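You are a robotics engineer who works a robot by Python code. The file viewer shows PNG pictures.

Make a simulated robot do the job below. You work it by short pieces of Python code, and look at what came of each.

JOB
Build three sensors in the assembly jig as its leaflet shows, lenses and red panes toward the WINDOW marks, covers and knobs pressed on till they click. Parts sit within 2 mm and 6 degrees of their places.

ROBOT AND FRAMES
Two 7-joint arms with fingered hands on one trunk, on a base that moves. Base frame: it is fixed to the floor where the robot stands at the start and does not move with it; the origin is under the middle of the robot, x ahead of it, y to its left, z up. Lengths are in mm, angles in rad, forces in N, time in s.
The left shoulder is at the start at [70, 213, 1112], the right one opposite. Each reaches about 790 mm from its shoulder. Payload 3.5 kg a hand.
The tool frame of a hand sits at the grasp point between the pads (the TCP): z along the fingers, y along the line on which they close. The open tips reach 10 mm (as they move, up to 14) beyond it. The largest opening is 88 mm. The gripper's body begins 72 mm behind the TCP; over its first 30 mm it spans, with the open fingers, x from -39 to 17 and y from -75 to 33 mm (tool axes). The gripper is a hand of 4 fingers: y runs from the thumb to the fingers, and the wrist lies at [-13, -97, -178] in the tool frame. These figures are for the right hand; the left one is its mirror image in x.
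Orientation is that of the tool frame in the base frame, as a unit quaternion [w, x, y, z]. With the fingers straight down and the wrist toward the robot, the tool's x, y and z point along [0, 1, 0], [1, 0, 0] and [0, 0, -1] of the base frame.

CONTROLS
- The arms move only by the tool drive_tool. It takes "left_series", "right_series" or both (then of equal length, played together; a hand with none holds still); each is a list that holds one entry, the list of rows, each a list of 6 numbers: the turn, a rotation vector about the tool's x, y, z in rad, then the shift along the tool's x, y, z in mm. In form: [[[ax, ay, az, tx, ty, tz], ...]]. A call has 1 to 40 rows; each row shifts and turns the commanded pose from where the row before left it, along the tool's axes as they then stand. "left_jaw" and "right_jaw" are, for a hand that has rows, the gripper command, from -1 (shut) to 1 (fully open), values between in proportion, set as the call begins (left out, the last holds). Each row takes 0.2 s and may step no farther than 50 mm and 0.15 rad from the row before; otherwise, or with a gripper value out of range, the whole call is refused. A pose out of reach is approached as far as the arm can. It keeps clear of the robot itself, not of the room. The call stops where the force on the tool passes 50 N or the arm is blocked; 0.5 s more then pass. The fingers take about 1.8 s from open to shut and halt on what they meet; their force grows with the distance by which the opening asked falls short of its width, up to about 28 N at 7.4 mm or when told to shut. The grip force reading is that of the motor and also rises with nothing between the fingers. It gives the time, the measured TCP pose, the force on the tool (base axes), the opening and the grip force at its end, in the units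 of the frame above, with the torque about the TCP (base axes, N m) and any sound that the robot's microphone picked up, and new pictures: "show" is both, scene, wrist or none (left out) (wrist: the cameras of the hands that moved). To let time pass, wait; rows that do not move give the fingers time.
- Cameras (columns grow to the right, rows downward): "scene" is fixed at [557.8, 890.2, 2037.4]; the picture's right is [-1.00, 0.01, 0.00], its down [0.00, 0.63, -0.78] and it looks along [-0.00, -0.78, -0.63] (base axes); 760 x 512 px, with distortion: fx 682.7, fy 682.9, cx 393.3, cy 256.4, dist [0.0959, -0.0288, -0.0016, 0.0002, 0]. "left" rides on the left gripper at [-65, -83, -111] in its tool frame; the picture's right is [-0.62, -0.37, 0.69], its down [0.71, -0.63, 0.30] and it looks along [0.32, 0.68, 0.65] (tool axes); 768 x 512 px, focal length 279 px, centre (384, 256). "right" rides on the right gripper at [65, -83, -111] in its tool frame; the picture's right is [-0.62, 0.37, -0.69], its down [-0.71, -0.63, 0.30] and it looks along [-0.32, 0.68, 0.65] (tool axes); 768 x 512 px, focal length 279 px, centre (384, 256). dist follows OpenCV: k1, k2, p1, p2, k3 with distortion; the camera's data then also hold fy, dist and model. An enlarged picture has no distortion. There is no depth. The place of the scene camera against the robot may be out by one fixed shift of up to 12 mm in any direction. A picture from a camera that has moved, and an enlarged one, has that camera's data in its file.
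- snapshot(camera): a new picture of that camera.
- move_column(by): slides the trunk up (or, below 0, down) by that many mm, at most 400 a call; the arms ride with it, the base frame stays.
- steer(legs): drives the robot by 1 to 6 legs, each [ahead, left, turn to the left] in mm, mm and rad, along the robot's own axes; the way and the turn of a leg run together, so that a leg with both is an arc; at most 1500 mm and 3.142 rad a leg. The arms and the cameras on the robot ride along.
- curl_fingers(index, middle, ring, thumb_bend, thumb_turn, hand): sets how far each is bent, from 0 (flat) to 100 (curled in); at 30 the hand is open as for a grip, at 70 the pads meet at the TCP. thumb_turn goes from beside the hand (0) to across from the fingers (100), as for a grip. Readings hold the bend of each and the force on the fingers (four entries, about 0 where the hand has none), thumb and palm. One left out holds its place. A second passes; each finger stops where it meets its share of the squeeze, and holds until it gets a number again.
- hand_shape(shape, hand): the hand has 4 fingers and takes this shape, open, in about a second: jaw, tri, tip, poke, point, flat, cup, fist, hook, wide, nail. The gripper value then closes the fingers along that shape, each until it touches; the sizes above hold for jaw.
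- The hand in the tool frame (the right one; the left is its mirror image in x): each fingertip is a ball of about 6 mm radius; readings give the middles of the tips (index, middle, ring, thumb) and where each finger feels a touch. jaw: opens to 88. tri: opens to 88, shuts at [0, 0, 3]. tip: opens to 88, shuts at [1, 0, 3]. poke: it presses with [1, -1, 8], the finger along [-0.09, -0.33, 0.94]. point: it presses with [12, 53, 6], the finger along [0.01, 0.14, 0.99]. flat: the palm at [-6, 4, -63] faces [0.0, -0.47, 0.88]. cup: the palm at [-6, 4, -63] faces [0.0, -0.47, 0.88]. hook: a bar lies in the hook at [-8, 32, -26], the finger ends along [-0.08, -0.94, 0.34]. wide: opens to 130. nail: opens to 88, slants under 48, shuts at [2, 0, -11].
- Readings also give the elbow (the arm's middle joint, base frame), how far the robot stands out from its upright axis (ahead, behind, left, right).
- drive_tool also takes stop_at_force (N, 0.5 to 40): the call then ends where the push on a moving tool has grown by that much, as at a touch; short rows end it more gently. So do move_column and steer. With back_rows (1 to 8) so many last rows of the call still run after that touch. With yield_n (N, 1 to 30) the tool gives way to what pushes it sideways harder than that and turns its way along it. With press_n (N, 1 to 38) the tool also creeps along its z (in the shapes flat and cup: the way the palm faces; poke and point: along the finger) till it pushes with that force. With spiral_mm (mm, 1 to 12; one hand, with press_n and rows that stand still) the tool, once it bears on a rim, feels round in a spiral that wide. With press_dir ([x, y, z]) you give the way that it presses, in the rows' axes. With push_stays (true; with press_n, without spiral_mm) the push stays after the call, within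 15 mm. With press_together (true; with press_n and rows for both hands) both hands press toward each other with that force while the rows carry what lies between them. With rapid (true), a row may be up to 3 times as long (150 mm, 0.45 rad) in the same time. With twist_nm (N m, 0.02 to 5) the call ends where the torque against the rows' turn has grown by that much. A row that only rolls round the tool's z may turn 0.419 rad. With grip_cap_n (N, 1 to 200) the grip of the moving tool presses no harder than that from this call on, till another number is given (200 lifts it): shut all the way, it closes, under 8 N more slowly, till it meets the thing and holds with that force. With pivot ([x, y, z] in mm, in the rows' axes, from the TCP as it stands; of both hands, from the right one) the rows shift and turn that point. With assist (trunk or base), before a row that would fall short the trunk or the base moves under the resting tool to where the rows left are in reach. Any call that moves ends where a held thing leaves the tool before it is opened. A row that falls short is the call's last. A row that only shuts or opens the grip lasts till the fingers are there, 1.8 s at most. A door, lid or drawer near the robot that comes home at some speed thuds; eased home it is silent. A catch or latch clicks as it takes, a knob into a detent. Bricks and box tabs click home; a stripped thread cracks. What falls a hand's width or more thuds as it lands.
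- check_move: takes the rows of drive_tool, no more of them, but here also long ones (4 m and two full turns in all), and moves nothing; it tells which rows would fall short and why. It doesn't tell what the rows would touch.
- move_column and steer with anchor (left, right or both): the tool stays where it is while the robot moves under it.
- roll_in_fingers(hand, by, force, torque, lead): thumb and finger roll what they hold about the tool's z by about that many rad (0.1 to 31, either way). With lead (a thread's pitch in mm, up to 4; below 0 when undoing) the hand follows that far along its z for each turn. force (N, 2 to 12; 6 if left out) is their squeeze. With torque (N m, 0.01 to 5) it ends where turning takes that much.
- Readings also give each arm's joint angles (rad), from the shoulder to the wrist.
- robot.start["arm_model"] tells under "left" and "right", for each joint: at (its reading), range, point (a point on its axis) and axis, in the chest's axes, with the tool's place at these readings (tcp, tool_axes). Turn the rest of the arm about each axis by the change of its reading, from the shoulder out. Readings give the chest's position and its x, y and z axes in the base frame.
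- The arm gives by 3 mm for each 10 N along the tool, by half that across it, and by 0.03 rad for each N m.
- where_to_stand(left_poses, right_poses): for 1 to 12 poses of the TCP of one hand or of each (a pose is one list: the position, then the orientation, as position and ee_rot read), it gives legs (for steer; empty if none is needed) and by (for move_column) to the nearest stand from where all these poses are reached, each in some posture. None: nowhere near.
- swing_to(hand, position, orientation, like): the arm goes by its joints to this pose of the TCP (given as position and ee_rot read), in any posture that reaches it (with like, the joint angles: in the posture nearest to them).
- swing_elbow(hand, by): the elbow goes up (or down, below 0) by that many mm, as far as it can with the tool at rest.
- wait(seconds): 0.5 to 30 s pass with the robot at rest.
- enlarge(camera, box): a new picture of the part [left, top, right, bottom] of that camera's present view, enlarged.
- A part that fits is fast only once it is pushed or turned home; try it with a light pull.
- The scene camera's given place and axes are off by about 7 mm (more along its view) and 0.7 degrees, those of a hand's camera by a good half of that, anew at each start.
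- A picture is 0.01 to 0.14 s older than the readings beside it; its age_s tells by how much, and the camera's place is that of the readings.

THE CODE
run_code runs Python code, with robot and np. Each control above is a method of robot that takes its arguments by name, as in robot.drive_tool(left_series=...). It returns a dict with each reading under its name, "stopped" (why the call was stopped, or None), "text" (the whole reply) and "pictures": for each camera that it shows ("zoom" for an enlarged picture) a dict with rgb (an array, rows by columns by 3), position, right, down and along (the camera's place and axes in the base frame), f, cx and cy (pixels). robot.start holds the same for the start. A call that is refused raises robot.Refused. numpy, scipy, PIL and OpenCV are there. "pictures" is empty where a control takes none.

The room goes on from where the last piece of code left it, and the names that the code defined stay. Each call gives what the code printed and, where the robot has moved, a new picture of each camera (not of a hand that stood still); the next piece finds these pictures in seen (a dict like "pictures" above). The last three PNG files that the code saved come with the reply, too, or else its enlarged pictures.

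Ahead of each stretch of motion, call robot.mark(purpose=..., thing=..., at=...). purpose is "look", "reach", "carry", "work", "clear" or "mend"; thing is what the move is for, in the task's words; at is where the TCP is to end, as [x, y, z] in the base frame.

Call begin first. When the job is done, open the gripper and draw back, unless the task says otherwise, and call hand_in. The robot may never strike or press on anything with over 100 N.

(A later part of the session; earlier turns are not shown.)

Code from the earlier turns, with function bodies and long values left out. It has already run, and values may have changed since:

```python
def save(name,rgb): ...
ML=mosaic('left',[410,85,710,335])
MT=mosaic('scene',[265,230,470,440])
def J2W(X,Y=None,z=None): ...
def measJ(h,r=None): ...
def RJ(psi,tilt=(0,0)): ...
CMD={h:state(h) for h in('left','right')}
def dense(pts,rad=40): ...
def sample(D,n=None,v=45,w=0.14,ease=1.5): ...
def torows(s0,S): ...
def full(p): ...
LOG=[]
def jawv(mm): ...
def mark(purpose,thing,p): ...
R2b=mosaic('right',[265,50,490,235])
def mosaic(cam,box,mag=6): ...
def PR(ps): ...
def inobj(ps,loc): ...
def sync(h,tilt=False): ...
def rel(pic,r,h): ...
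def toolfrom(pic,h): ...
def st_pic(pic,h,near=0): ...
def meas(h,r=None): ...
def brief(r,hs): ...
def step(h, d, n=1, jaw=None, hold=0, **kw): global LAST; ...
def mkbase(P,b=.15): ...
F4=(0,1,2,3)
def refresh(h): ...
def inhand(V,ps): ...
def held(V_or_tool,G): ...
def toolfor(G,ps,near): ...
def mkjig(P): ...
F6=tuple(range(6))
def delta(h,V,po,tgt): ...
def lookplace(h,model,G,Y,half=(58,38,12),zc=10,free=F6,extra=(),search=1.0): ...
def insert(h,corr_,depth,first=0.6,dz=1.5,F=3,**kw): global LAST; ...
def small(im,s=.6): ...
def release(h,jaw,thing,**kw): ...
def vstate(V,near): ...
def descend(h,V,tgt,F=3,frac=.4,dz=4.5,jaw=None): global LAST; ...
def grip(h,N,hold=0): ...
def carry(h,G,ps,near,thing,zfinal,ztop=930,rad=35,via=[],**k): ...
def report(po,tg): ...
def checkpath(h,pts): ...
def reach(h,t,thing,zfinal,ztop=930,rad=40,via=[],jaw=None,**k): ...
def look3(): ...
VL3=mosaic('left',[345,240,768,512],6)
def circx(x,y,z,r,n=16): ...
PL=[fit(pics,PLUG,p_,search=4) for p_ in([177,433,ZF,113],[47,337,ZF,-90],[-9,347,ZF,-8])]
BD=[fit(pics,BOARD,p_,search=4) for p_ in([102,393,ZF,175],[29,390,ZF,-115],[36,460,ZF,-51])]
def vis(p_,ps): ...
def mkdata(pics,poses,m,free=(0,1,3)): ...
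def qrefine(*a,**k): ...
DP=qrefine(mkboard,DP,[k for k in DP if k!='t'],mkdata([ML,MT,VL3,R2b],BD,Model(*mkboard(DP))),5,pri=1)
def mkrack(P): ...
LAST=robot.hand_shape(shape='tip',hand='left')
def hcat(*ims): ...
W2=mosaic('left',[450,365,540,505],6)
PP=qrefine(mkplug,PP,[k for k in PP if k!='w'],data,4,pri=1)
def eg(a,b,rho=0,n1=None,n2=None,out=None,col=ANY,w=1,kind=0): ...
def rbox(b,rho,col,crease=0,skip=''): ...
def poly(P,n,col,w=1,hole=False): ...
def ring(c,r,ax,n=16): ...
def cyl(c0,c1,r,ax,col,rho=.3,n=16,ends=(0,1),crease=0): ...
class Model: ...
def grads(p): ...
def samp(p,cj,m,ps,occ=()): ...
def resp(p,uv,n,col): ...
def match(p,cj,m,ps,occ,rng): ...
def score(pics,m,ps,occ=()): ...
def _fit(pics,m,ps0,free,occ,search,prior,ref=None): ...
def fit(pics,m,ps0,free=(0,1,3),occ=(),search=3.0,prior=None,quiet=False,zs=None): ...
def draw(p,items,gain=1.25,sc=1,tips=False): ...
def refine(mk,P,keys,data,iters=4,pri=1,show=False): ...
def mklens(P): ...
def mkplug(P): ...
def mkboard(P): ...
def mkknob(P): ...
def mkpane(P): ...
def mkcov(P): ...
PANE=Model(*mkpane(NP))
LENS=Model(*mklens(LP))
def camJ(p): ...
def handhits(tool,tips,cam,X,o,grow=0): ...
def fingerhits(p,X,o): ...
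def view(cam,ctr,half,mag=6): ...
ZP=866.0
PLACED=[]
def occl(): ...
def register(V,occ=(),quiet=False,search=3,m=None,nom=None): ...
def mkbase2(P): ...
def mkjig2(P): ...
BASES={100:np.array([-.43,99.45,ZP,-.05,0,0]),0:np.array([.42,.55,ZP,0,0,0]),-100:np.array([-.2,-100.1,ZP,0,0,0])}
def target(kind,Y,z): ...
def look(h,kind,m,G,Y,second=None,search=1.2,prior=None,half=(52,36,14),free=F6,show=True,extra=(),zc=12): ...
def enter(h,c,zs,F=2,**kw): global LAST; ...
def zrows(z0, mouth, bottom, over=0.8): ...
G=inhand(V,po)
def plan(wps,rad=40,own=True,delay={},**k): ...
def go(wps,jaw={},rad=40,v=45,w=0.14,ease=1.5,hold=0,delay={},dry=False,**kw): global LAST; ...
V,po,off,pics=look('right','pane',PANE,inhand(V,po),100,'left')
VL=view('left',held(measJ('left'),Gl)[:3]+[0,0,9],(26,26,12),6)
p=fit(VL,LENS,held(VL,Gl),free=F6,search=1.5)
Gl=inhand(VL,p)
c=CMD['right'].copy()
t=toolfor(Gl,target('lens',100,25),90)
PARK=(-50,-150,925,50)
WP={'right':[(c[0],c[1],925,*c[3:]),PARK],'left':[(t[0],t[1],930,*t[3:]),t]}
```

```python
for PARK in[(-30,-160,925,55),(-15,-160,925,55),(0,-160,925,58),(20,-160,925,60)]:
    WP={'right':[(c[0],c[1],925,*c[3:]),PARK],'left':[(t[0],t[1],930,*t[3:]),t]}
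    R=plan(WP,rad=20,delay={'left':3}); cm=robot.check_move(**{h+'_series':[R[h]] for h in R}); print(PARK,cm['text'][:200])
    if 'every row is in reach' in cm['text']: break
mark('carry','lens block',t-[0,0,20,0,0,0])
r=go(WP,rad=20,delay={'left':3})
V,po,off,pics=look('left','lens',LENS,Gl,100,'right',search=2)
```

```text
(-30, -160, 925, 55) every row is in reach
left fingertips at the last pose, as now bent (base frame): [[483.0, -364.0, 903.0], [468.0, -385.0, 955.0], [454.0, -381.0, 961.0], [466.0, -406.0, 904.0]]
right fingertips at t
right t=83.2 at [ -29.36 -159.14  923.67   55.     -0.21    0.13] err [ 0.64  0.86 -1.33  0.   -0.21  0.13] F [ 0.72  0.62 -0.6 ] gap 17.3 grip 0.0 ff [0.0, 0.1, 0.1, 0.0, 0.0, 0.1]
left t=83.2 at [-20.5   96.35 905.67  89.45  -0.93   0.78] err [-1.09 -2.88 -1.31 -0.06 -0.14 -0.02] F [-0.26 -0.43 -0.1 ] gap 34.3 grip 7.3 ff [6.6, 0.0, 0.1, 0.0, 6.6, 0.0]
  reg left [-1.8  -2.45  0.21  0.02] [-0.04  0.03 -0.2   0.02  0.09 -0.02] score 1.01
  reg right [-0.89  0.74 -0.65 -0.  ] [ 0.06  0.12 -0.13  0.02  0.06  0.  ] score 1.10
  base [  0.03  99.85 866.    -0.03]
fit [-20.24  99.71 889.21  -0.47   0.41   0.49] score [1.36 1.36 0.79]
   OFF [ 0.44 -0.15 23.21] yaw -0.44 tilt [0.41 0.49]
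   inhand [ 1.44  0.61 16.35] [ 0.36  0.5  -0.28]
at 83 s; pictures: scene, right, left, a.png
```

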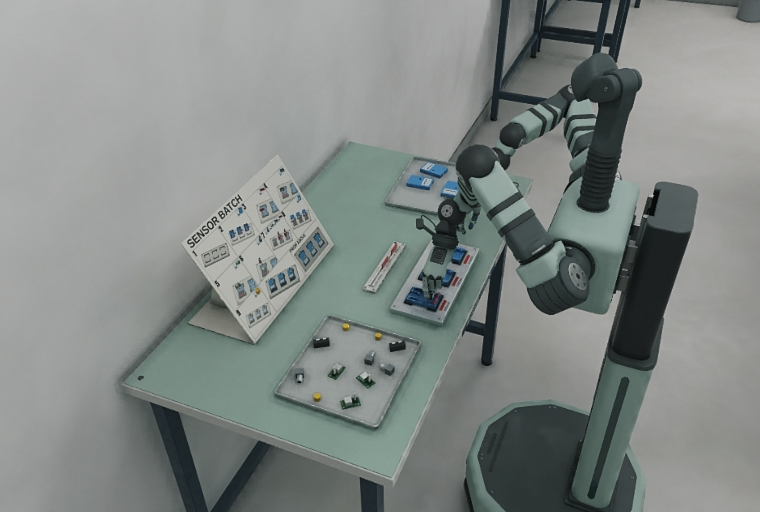

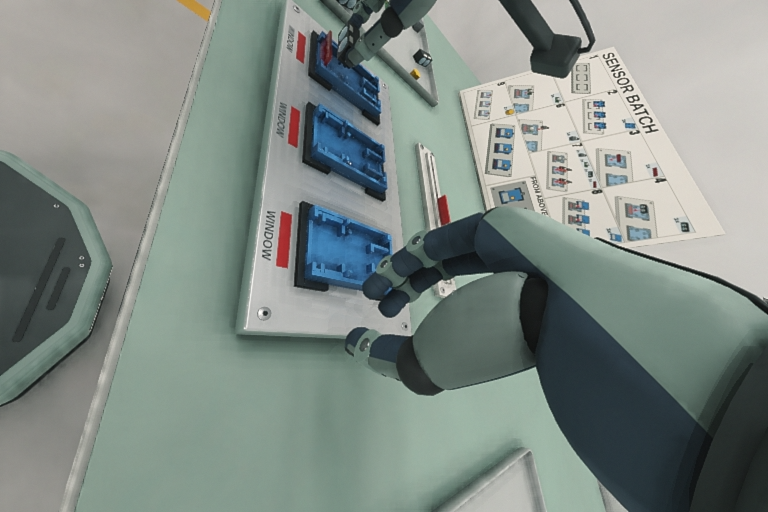

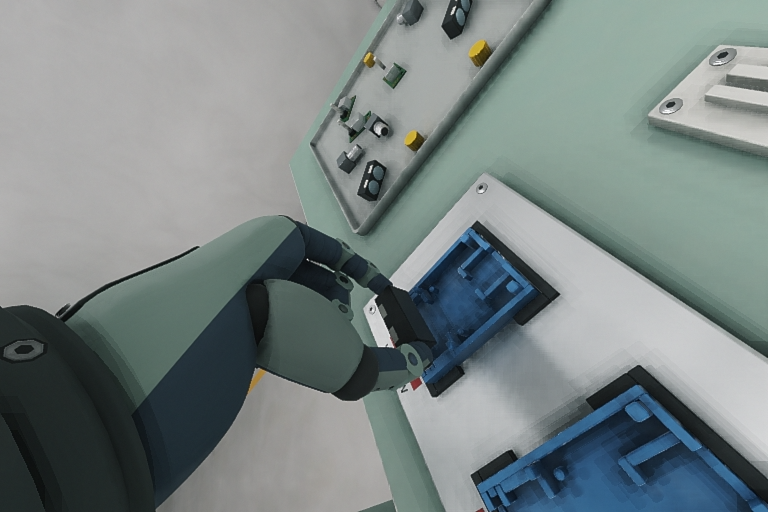

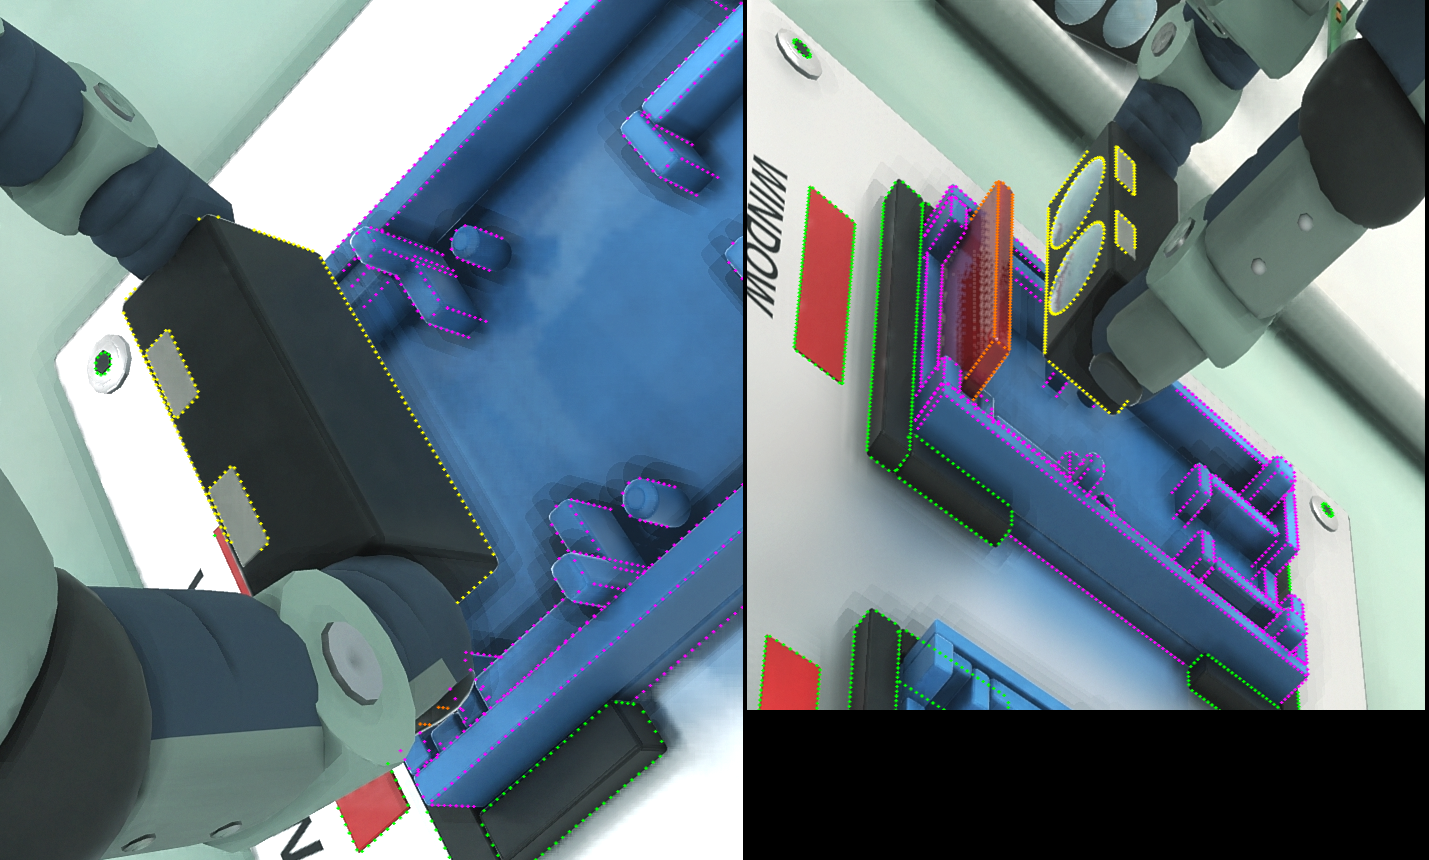

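```python
G=inhand(V,po)
r=enter('left',[-.7,.15,0,.4],[1,3.5,6,8,9.7,11.0],F=2)
V,po,off,pics=look('left','lens',LENS,G,100,'right')
```

```text
left t=84.8 at [-21.44  96.58 894.51  89.96  -0.98   0.83] err [-1.33 -2.8  -1.47  0.05 -0.19  0.03] F [-0.09 -0.04 -0.1 ] gap 34.3 grip 6.9 ff [6.6, 0.1, 0.0, 0.0, 6.5, 0.1]
  reg left [-1.65 -2.03 -0.03  0.01] [-0.07  0.04 -0.2   0.01  0.09 -0.05] score 0.89
  reg right [-0.97  0.69 -0.25 -0.01] [ 0.07  0.15 -0.15  0.02  0.06 -0.02] score 1.04
  base [  0.05  99.85 866.    -0.03]
fit [-21.41  99.48 878.27   0.02   0.44   0.83] score [1.16]
   OFF [-0.76 -0.38 12.27] yaw 0.05 tilt [0.44 0.83]
   inhand [ 1.49  0.59 16.36] [-0.02  0.25 -0.03]
at 85 s; pictures: scene, left, a.png
```

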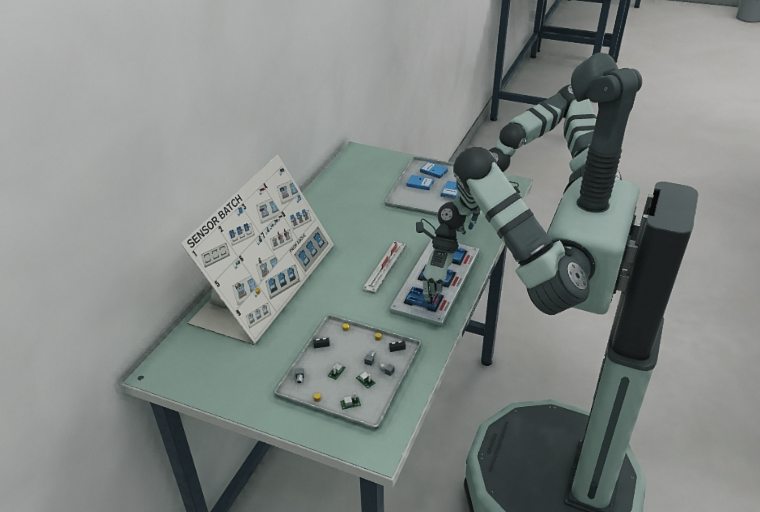

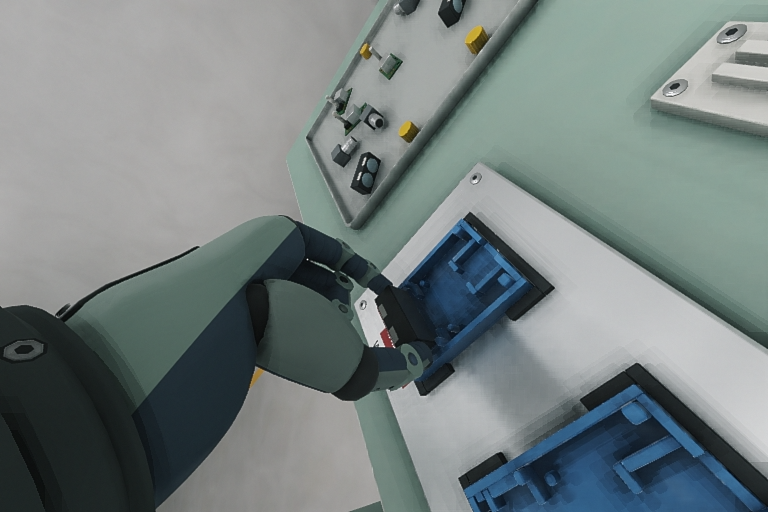

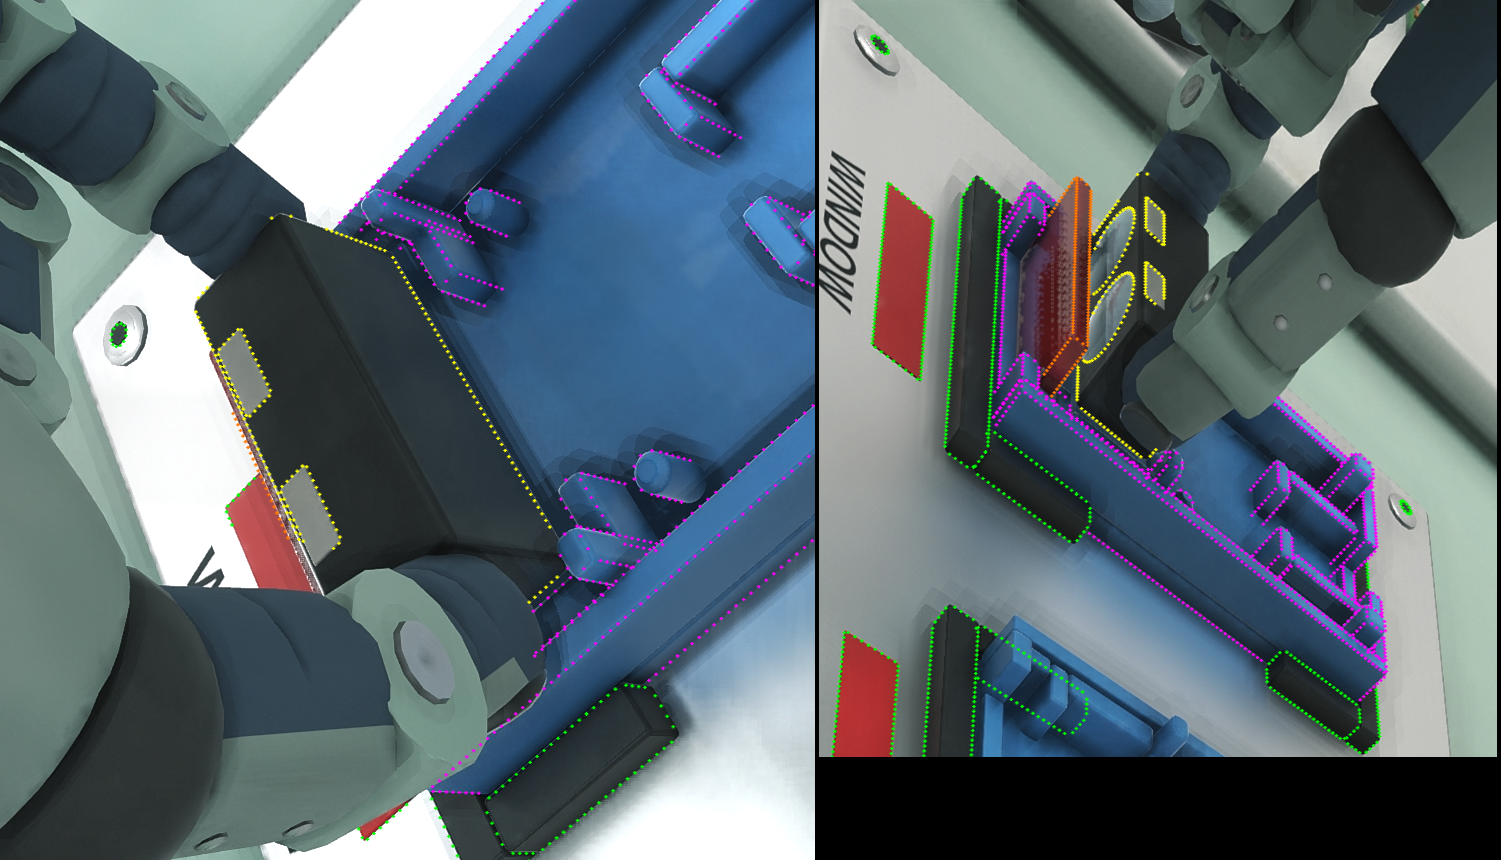

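```python
G=inhand(V,po)
r=enter('left',[.8,.38,0,0],zrows(off[2],10.85,3.5),F=2)
V,po,off,pics=look('left','lens',LENS,G,100,'right')
```

```text
left t=87.0 at [-19.38  99.09 889.66  89.97  -0.91   0.81] err [-0.07 -0.67  4.09  0.07 -0.11  0.01] F [ 0.09  0.04 -0.9 ] gap 34.3 grip 7.0 ff [6.8, 0.0, 0.0, 0.0, 6.8, 0.1]
STOPPED stopped in row 8 (left hand): the force on th
  reg left [-0.81 -0.2   0.42  0.06] [-0.12  0.02 -0.07 -0.03  0.04 -0.13] score 0.93
  reg right [-1.04  0.65 -0.25 -0.  ] [ 0.09  0.18 -0.18  0.02  0.06 -0.02] score 1.03
  base [  0.53 100.22 866.    -0.18]
fit [-20.13 100.25 873.    -0.17   0.23   0.84] score [1.1]
   OFF [ 0.04 -0.03  7.  ] yaw 0.02 tilt [0.23 0.84]
   inhand [ 1.53  0.71 16.32] [-0.18 -0.05 -0.19]
at 87 s; pictures: scene, left, a.png
```

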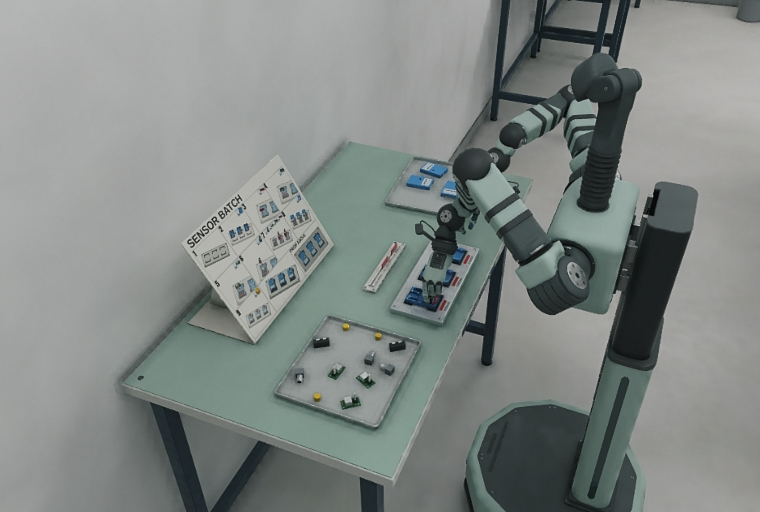

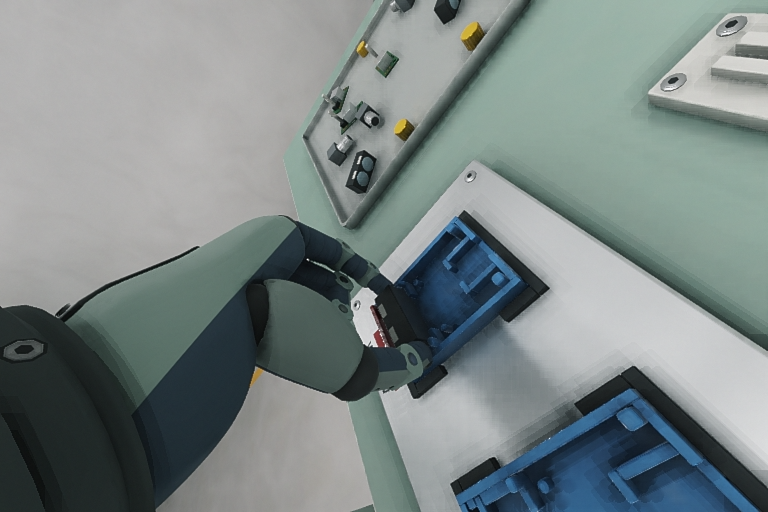

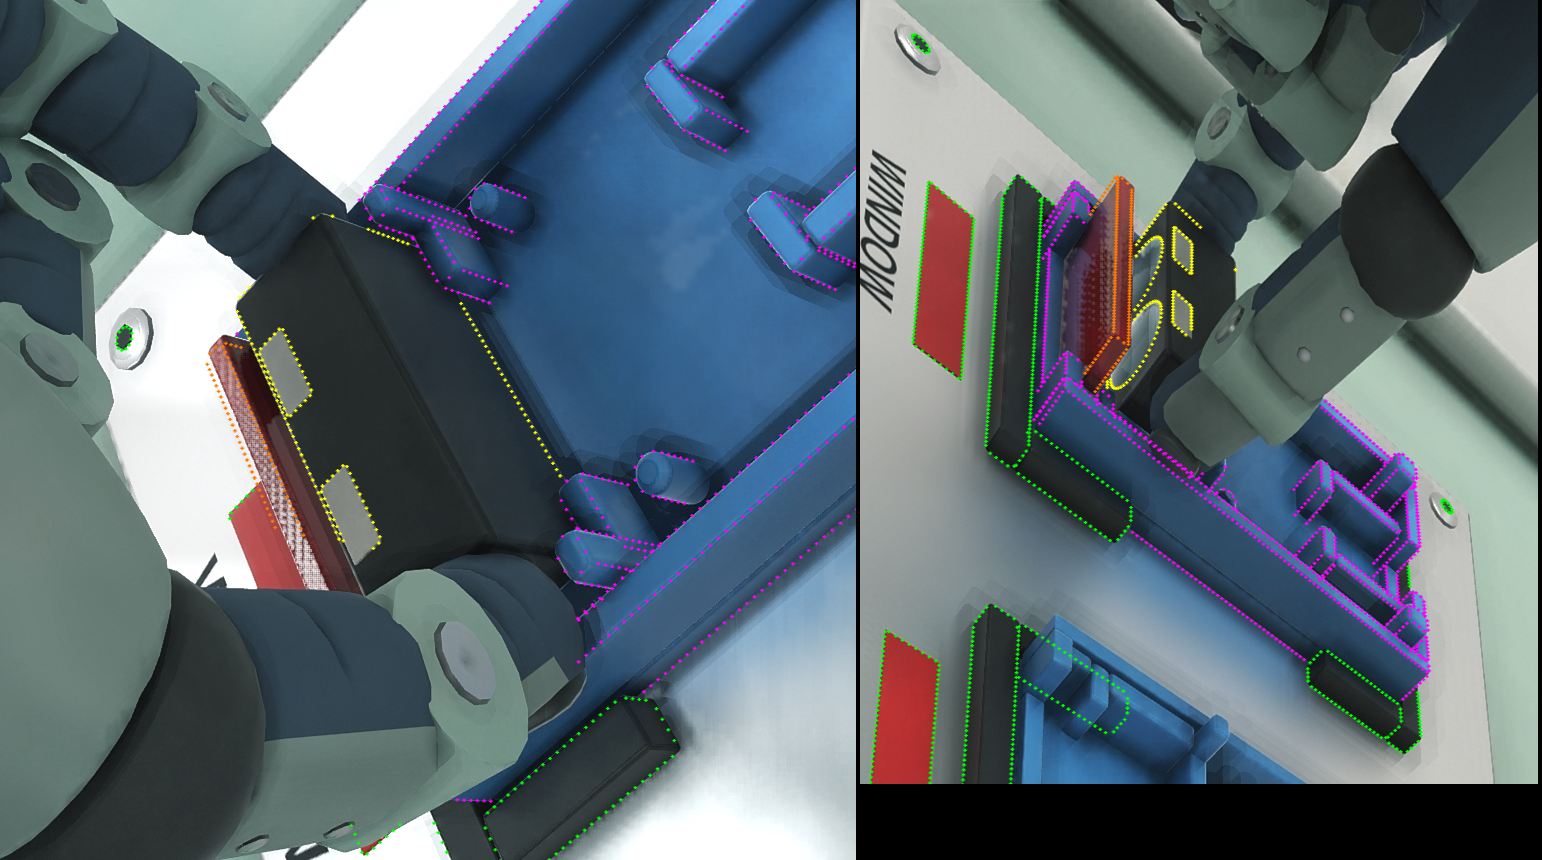

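```python
release('left',44,'lens block')
G=inhand(V,np.r_[po[:2],ZP+3.5,po[3],0,0])
V,po,off,pics=look('left','lens',LENS,G,100,'right',search=2)
```

```text
left t=88.5 at [-19.44  99.08 889.77  89.96  -0.92   0.79] err [-0.13 -0.67  4.19  0.06 -0.12 -0.  ] F [-0.54  0.53  1.4 ] gap 42.8 grip 0.1 ff [0.0, 0.1, 0.1, 0.0, 0.1, 0.0]
  reg left [-0.79 -0.23  0.33  0.09] [ 0.01  0.01 -0.07  0.01  0.04 -0.02] score 1.00
  reg right [-0.98  0.77 -0.26 -0.  ] [ 0.07  0.13 -0.14  0.02  0.06 -0.01] score 1.04
  base [  0.46 100.26 866.    -0.22]
fit [-20.04 100.13 870.18  -0.12  -0.27   0.1 ] score [1.13 0.72 1.13]
   OFF [ 0.2  -0.21  4.18] yaw 0.1 tilt [-0.27  0.1 ]
   inhand [ 1.27  0.48 19.29] [-0.28  0.22  0.11]
at 88 s; pictures: scene, left, a.png
```

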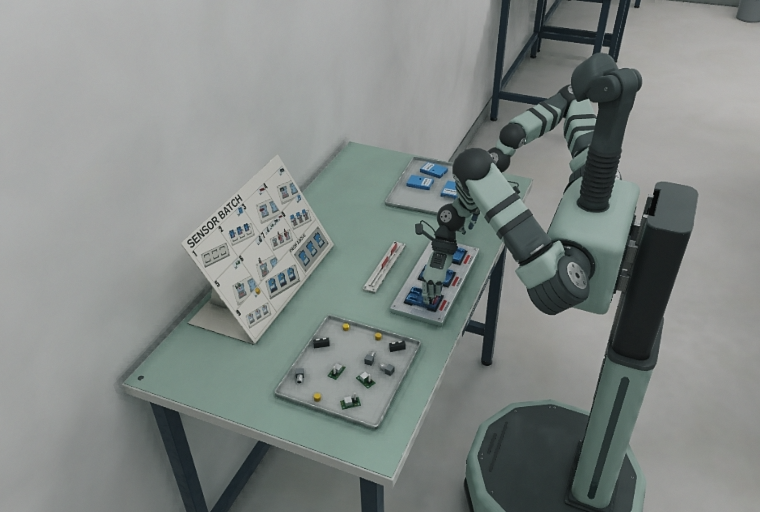

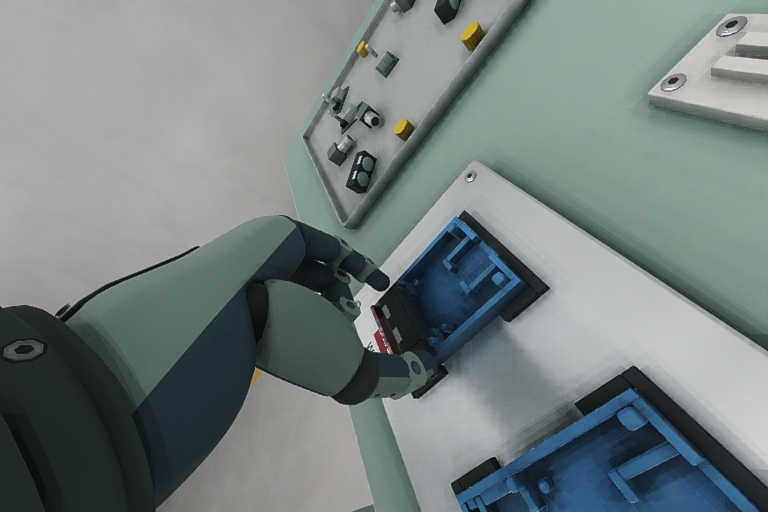

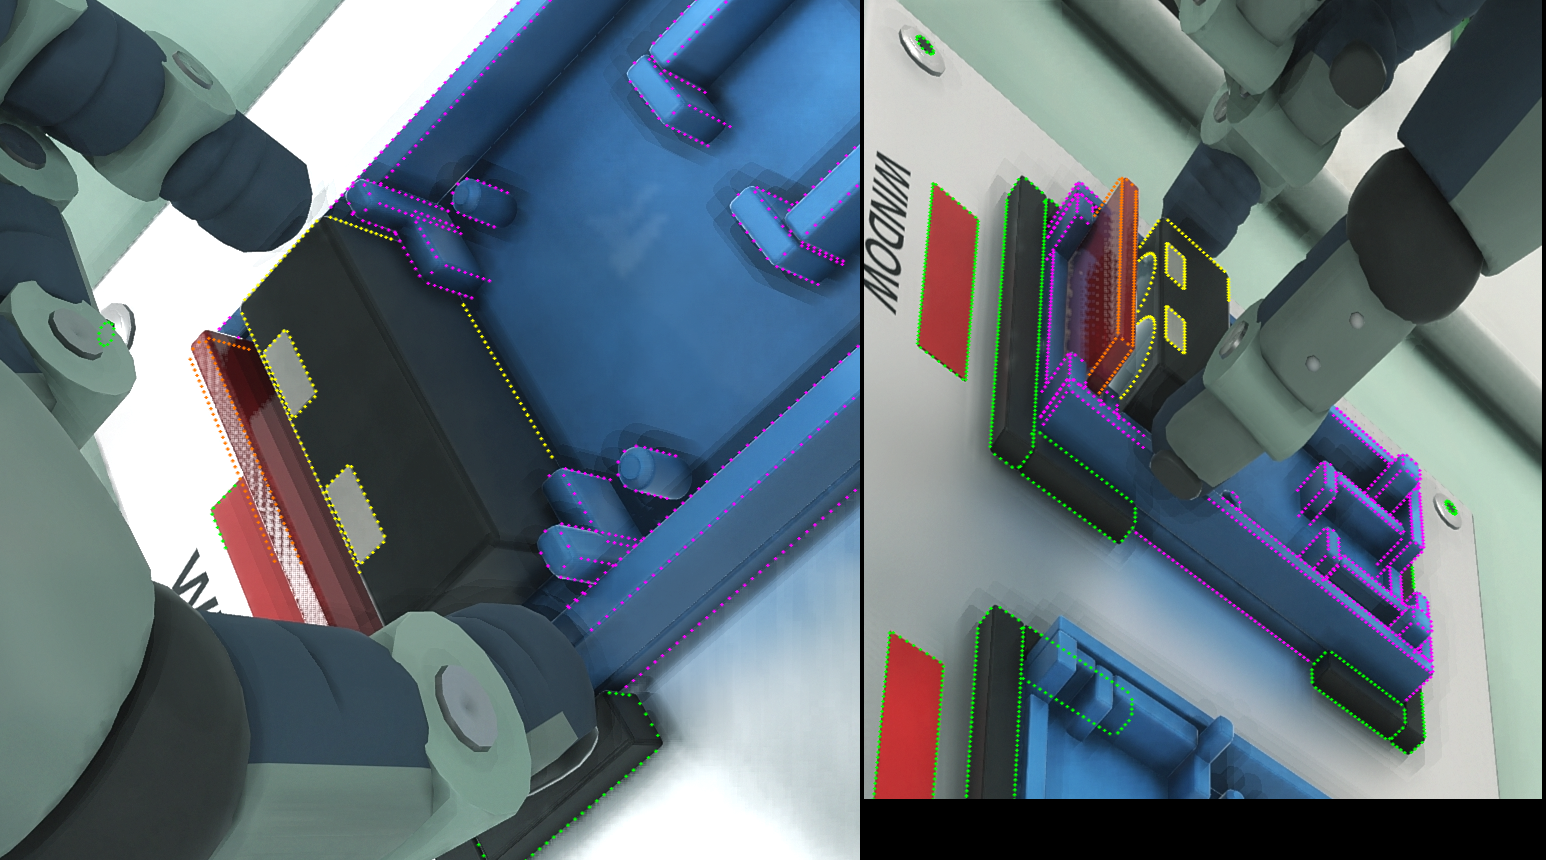

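```python
def relb(Y,ps): return (Y,PR(BASES[Y]).T@(ps[:3]-BASES[Y][:3]),ps[3]-BASES[Y][3],ps[4:].copy())
INS=[(PANE,100,np.array([-33.3,0.04,3.54]),0.,np.zeros(2)),(LENS,)+relb(100,po)]
def replace(): 
    PLACED[:]=[(m,np.r_[inobj(BASES[Y],l),BASES[Y][3]+a,t]) for m,Y,l,a,t in INS]
replace()
FLZ=4.0
DP.update(t=1.6);BOARD=Model(*mkboard(DP),step=.6)
b=BD[1]; g=inobj(b,[DP['sx'],DP['sy'],0])
r=reach('left',[g[0],g[1],897,b[3]+90],'circuit board',881,jaw=17)
print(r['left_fingertips'])
VL=view('left',b[:3]+[0,0,12],(28,28,16),6)
pb=fit(VL,BOARD,[b[0],b[1],855,b[3]],free=(0,1,3),search=3.5)
fit(VL,BOARD,pb,free=F4,search=0)
WB=mosaic('left',[380,200,768,512],4)
save('a.png',draw(VL,[(BOARD,pb)],tips=True,gain=1.4))
```

```text
left t=92.5 at [ 21.24 396.41 898.39 -26.55   0.01   0.26] err [ 0.17  1.79  1.39 -0.1   0.01  0.26] F [ 0.53 -0.76 -0.3 ] gap 16.0 grip 0.1 ff [0.0, 0.0, 0.0, 0.0, 0.1, 0.0]
[[-0.2, 14.0, 3.1], [7.3, -3.8, -40.1], [20.6, -6.2, -46.3], [0.6, -15.4, 3.6]]
fit [  33.37  390.04  855.   -115.86    0.      0.  ] score [0.94]
fit [  33.6   390.07  854.68 -115.91    0.      0.  ] score [0.94]
at 92 s; pictures: scene, left, a.png
```

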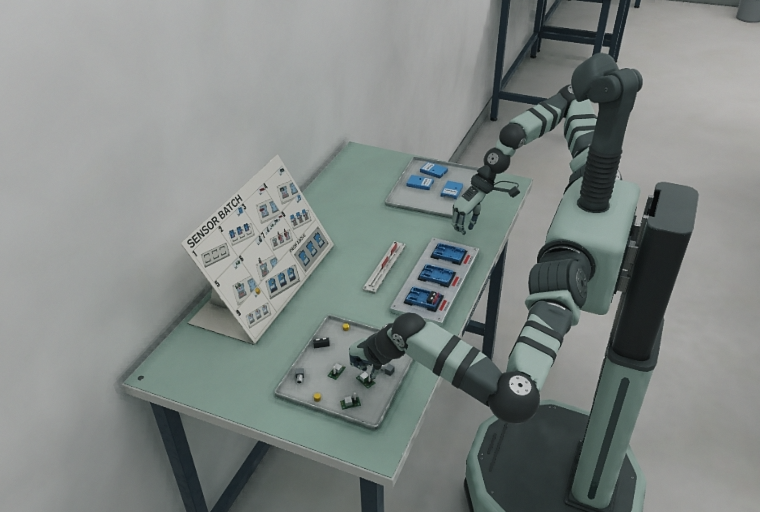

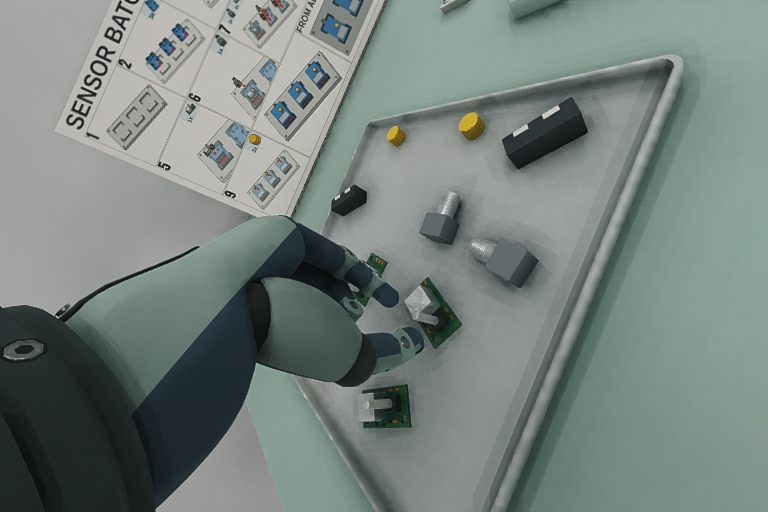

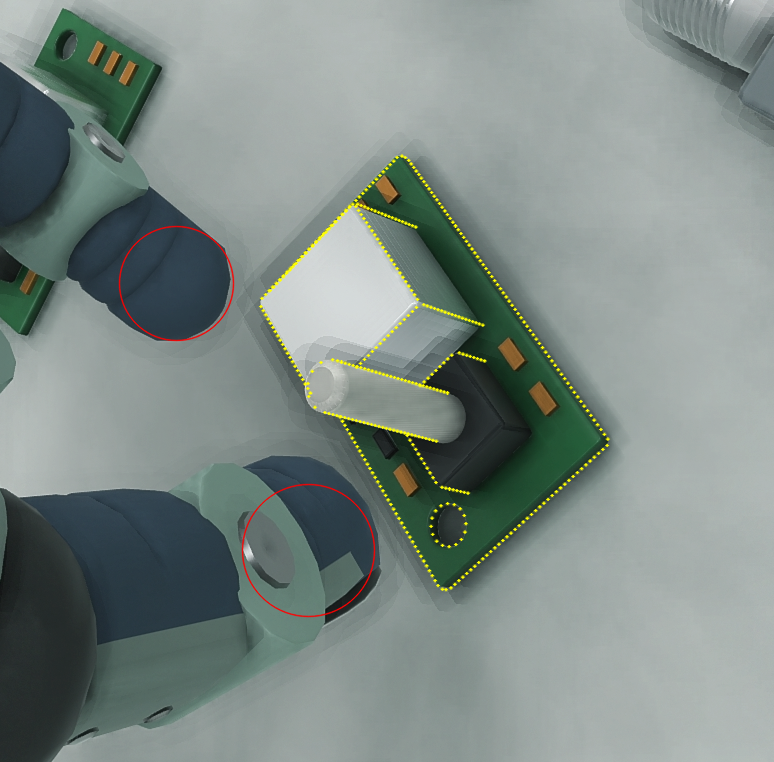

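```python
data=[[[VL],pb.copy(),F4]]+mkdata([ML,MT,VL3,R2b],BD,BOARD)
DP=refine(mkboard,DP,[k for k in DP if k not in('t','hy')],data,4,pri=.6);BOARD=Model(*mkboard(DP),step=.6)
PP.update(r=5.9,e=25,ri=4.4);PLUG=Model(*mkplug(PP),step=.6)
dp=[[[W2],fit(W2,PLUG,[45.9,335.6,854,-87.4],free=F4,search=2),F4]]+mkdata([ML,MT,VL3,R2b,WB],PL,PLUG)
PP=refine(mkplug,PP,[k for k in PP if k!='w'],dp,4,pri=.6);PLUG=Model(*mkplug(PP),step=.6);print(dp[0][1],[d_[1][:4] for d_ in dp if d_[0][0] is WB])
pb=fit(VL,BOARD,data[0][1],free=F4,search=0)
def overtool(p,psi,loc): return np.r_[np.array(p[:3])-RJ(psi)@np.array(loc,float),psi]
t=overtool(inobj(pb,[DP['sx'],DP['sy'],DP['sh']-4.6]),pb[3]+90,[.4,.3,3.2])
r=descend('left',VL,t)
assert not r['stopped']
r=grip('left',6)
VL=view('left',pb[:3]+[0,0,12],(28,28,16),6)
po=fit(VL,BOARD,pb,free=F6,search=3); G=inhand(VL,po); print(G[0],G[0]+G[1]@[DP['sx'],DP['sy'],23])
save('a.png',draw(VL,[(BOARD,po)],tips=True,gain=1.4))
```

```text
{'d': 11.93, 'w': 21.0, 't': 1.6, 'c0': -7.37, 'c1': 8.65, 'cy0': -2.99, 'cy1': 11.9, 'ch': 13.65, 'sx': 1.67, 'sy': -10.95, 'q': 4.84, 'qh': 7.51, 'sh': 28.18, 'sr': 2.24, 'hx': -7.32, 'hy': 16.53, 'hr': 2.2} mad 0.076
fit [ 45.66 335.38 855.81 -86.85   0.     0.  ] score [0.65 0.65 0.65]
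{'d': 7.93, 'w': 9.0, 'h': 17.05, 'e': 25.26, 'z': 8.51, 'r': 5.85, 'ri': 4.38} mad 0.076
[ 45.46 335.19 856.33 -86.54   0.     0.  ] [array([ 47.96, 336.73, 855.3 , -88.37]), array([-10.25, 348.07, 855.3 , -11.9 ])]
fit [  33.03  389.88  855.64 -115.7     0.      0.  ] score [0.85]
left t=94.3 at [ 20.85 390.52 883.33 -25.72   0.17   0.15] err [-0.98 -0.59  2.3  -0.12  0.18  0.41] F [ 0.08 -0.72  0.9 ] gap 16.0 grip 0.0 ff [0.1, 0.1, 0.0, 0.0, 0.0, 0.1]
want [ 22.   392.9  882.42 -25.7    0.     0.  ]
left t=95.8 at [ 20.91 390.62 883.22 -25.72   0.16   0.14] err [-0.92 -0.48  2.19 -0.13  0.17  0.4 ] F [-0.18 -0.61 -0.1 ] gap 0.2 grip 5.9 ff [0.0, 0.0, 0.0, 0.0, 0.0, 0.1]
[[-1.9, 2.6, 2.6], [7.1, -3.6, -43.8], [22.1, -6.7, -50.0], [-0.6, -3.4, 1.8]] None
fit [  37.76  392.63  855.31 -119.25    0.17    0.25] score [0.89 0.63 0.89]
[ 9.05 14.39 27.9 ] [8.02 3.22 4.97]
at 96 s; pictures: scene, left, a.png
```

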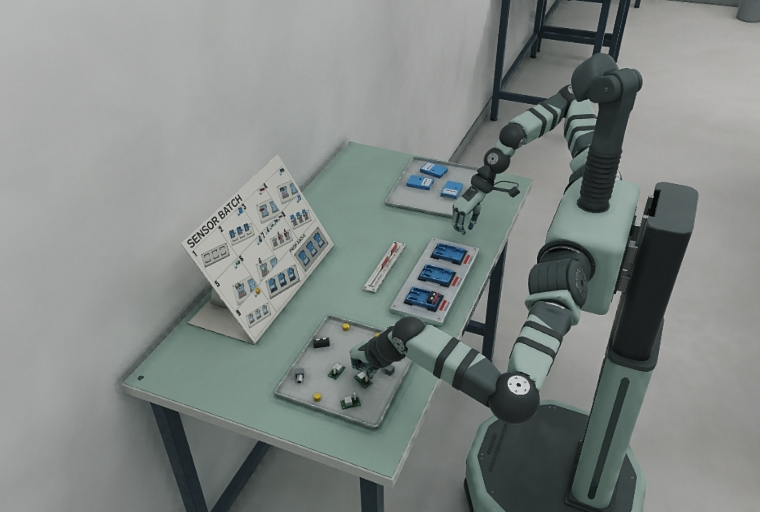

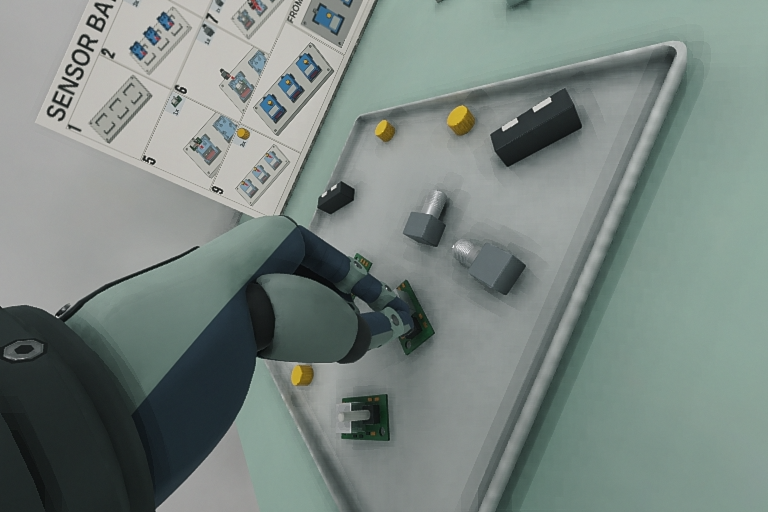

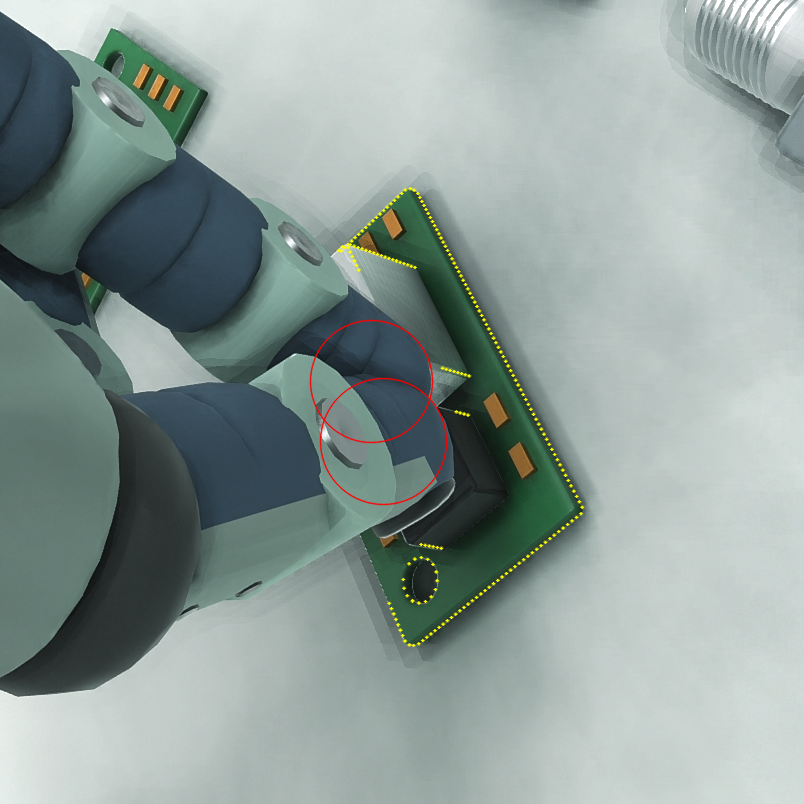

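```python
WB2=mosaic('left',[380,80,768,512],4)
for m,ps in((PLUG,[47.96,336.73,855.3,-88.37]),(PLUG,[-10.25,348.07,855.3,-11.9])):
    a=fit(WB,m,ps,search=1.5,quiet=True);b_=fit(WB2,m,ps,search=3.5,quiet=True);print(a[:4],b_[:4],b_[:2]-a[:2])
print('old board shaft in tool now (no noise corr):',(inobj(pb,[DP['sx'],DP['sy'],23])-VL['tool'][0])@VL['tool'][1])
print(LAST['left_position'],J2W(VL['tool'][0]))
```

```text
[ 47.97 336.74 855.3  -88.38] [ 46.63 337.57 855.3  -88.24] [-1.34  0.83]
[-10.27 348.07 855.3  -11.97] [ -9.63 348.22 855.3  -11.39] [0.64 0.16]
old board shaft in tool now (no noise corr): [2.91 0.31 4.59]
[623.2, -130.5, 882.8] [ 624.01 -129.76  883.22]
at 96 s; pictures: 939_zoom.png, 940_zoom.png, 941_zoom.png
```

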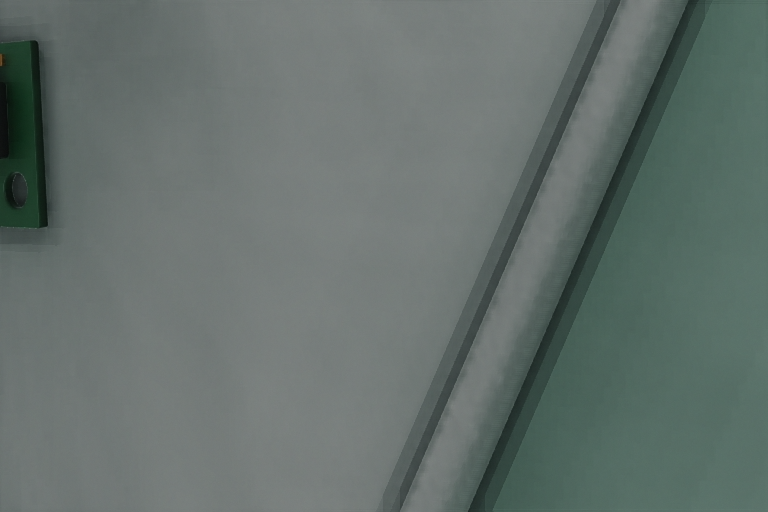

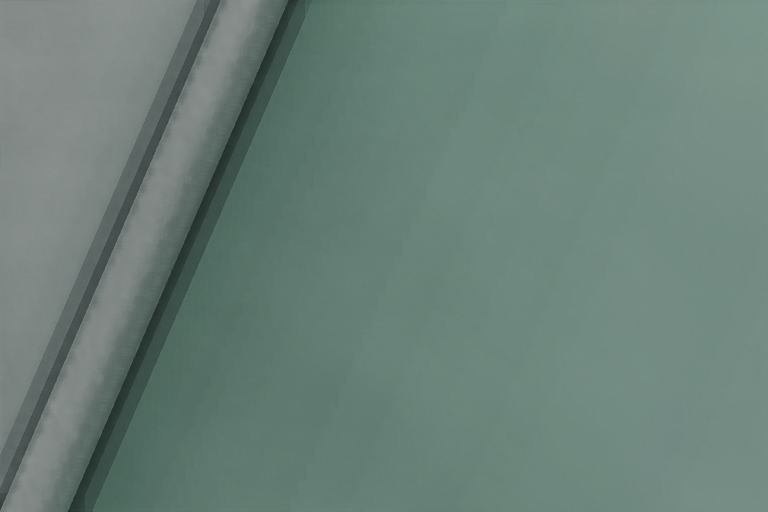

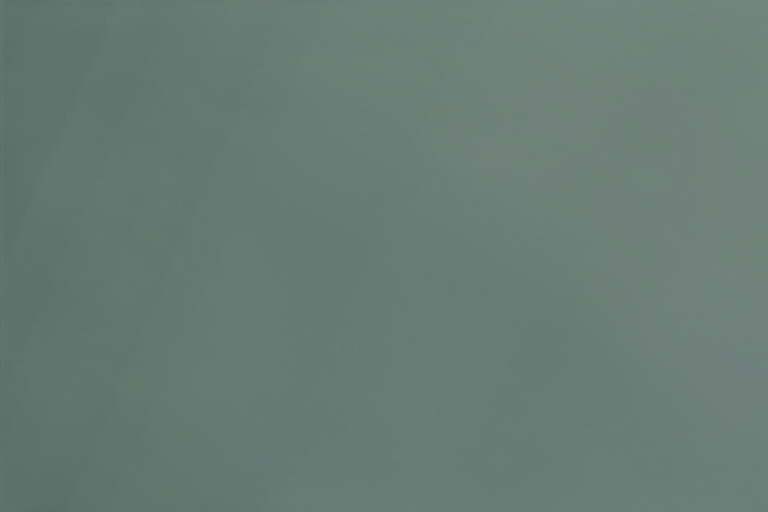

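```python
pb=po.copy()
SH=np.array([DP['sx'],DP['sy'],DP['sh']-4.6]); SHT=np.array([-.7,.3,3.2])
t=overtool(inobj(pb,SH),pb[3]+90,SHT); mark('mend','circuit board',t)
step('left',[0,0,0],jaw=17)
d=full(t)-vstate(VL,t[3]); d[4:]=0; print(d)
r=step('left',d,3)
def shaftcheck(pb):
    VL=view('left',pb[:3]+[0,0,12],(28,28,16),6); p=fit(VL,BOARD,pb,free=F4,search=3)
    e=(inobj(p,SH)-VL['tool'][0])@VL['tool'][1]-SHT; print('shaft off (tool axes)',e,LAST['left_fingertips']); save('a.png',draw(VL,[(BOARD,p)],tips=True,gain=1.4)); return VL,p,e
VL,pb,e=shaftcheck(pb)
```

```text
left t=96.8 at [ 20.91 390.63 883.22 -25.72   0.16   0.14] err [-0.92 -0.48  2.19 -0.13  0.18  0.41] F [0.44 0.51 0.8 ] gap 15.5 grip 0.0 ff [0.0, 0.0, 0.0, 0.1, 0.0, 0.0]
[ 6.45  6.6  -1.17 -3.53  0.    0.  ]
left t=97.7 at [ 27.62 397.75 880.37 -29.21   0.31  -0.08] err [-0.66  0.04  0.51 -0.09  0.32  0.19] F [ 0.54  1.31 -0.8 ] gap 16.0 grip 0.1 ff [0.0, 0.1, 0.0, 0.0, 0.0, 0.0]
fit [  38.08  392.84  854.51 -119.19    0.17    0.25] score [0.87 0.87 0.87]
shaft off (tool axes) [-0.25  0.22 -0.88] [[0.2, 14.7, 2.7], [7.6, -4.0, -40.0], [21.3, -6.2, -46.7], [0.1, -16.0, 3.2]]
at 98 s; pictures: scene, left, a.png
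```

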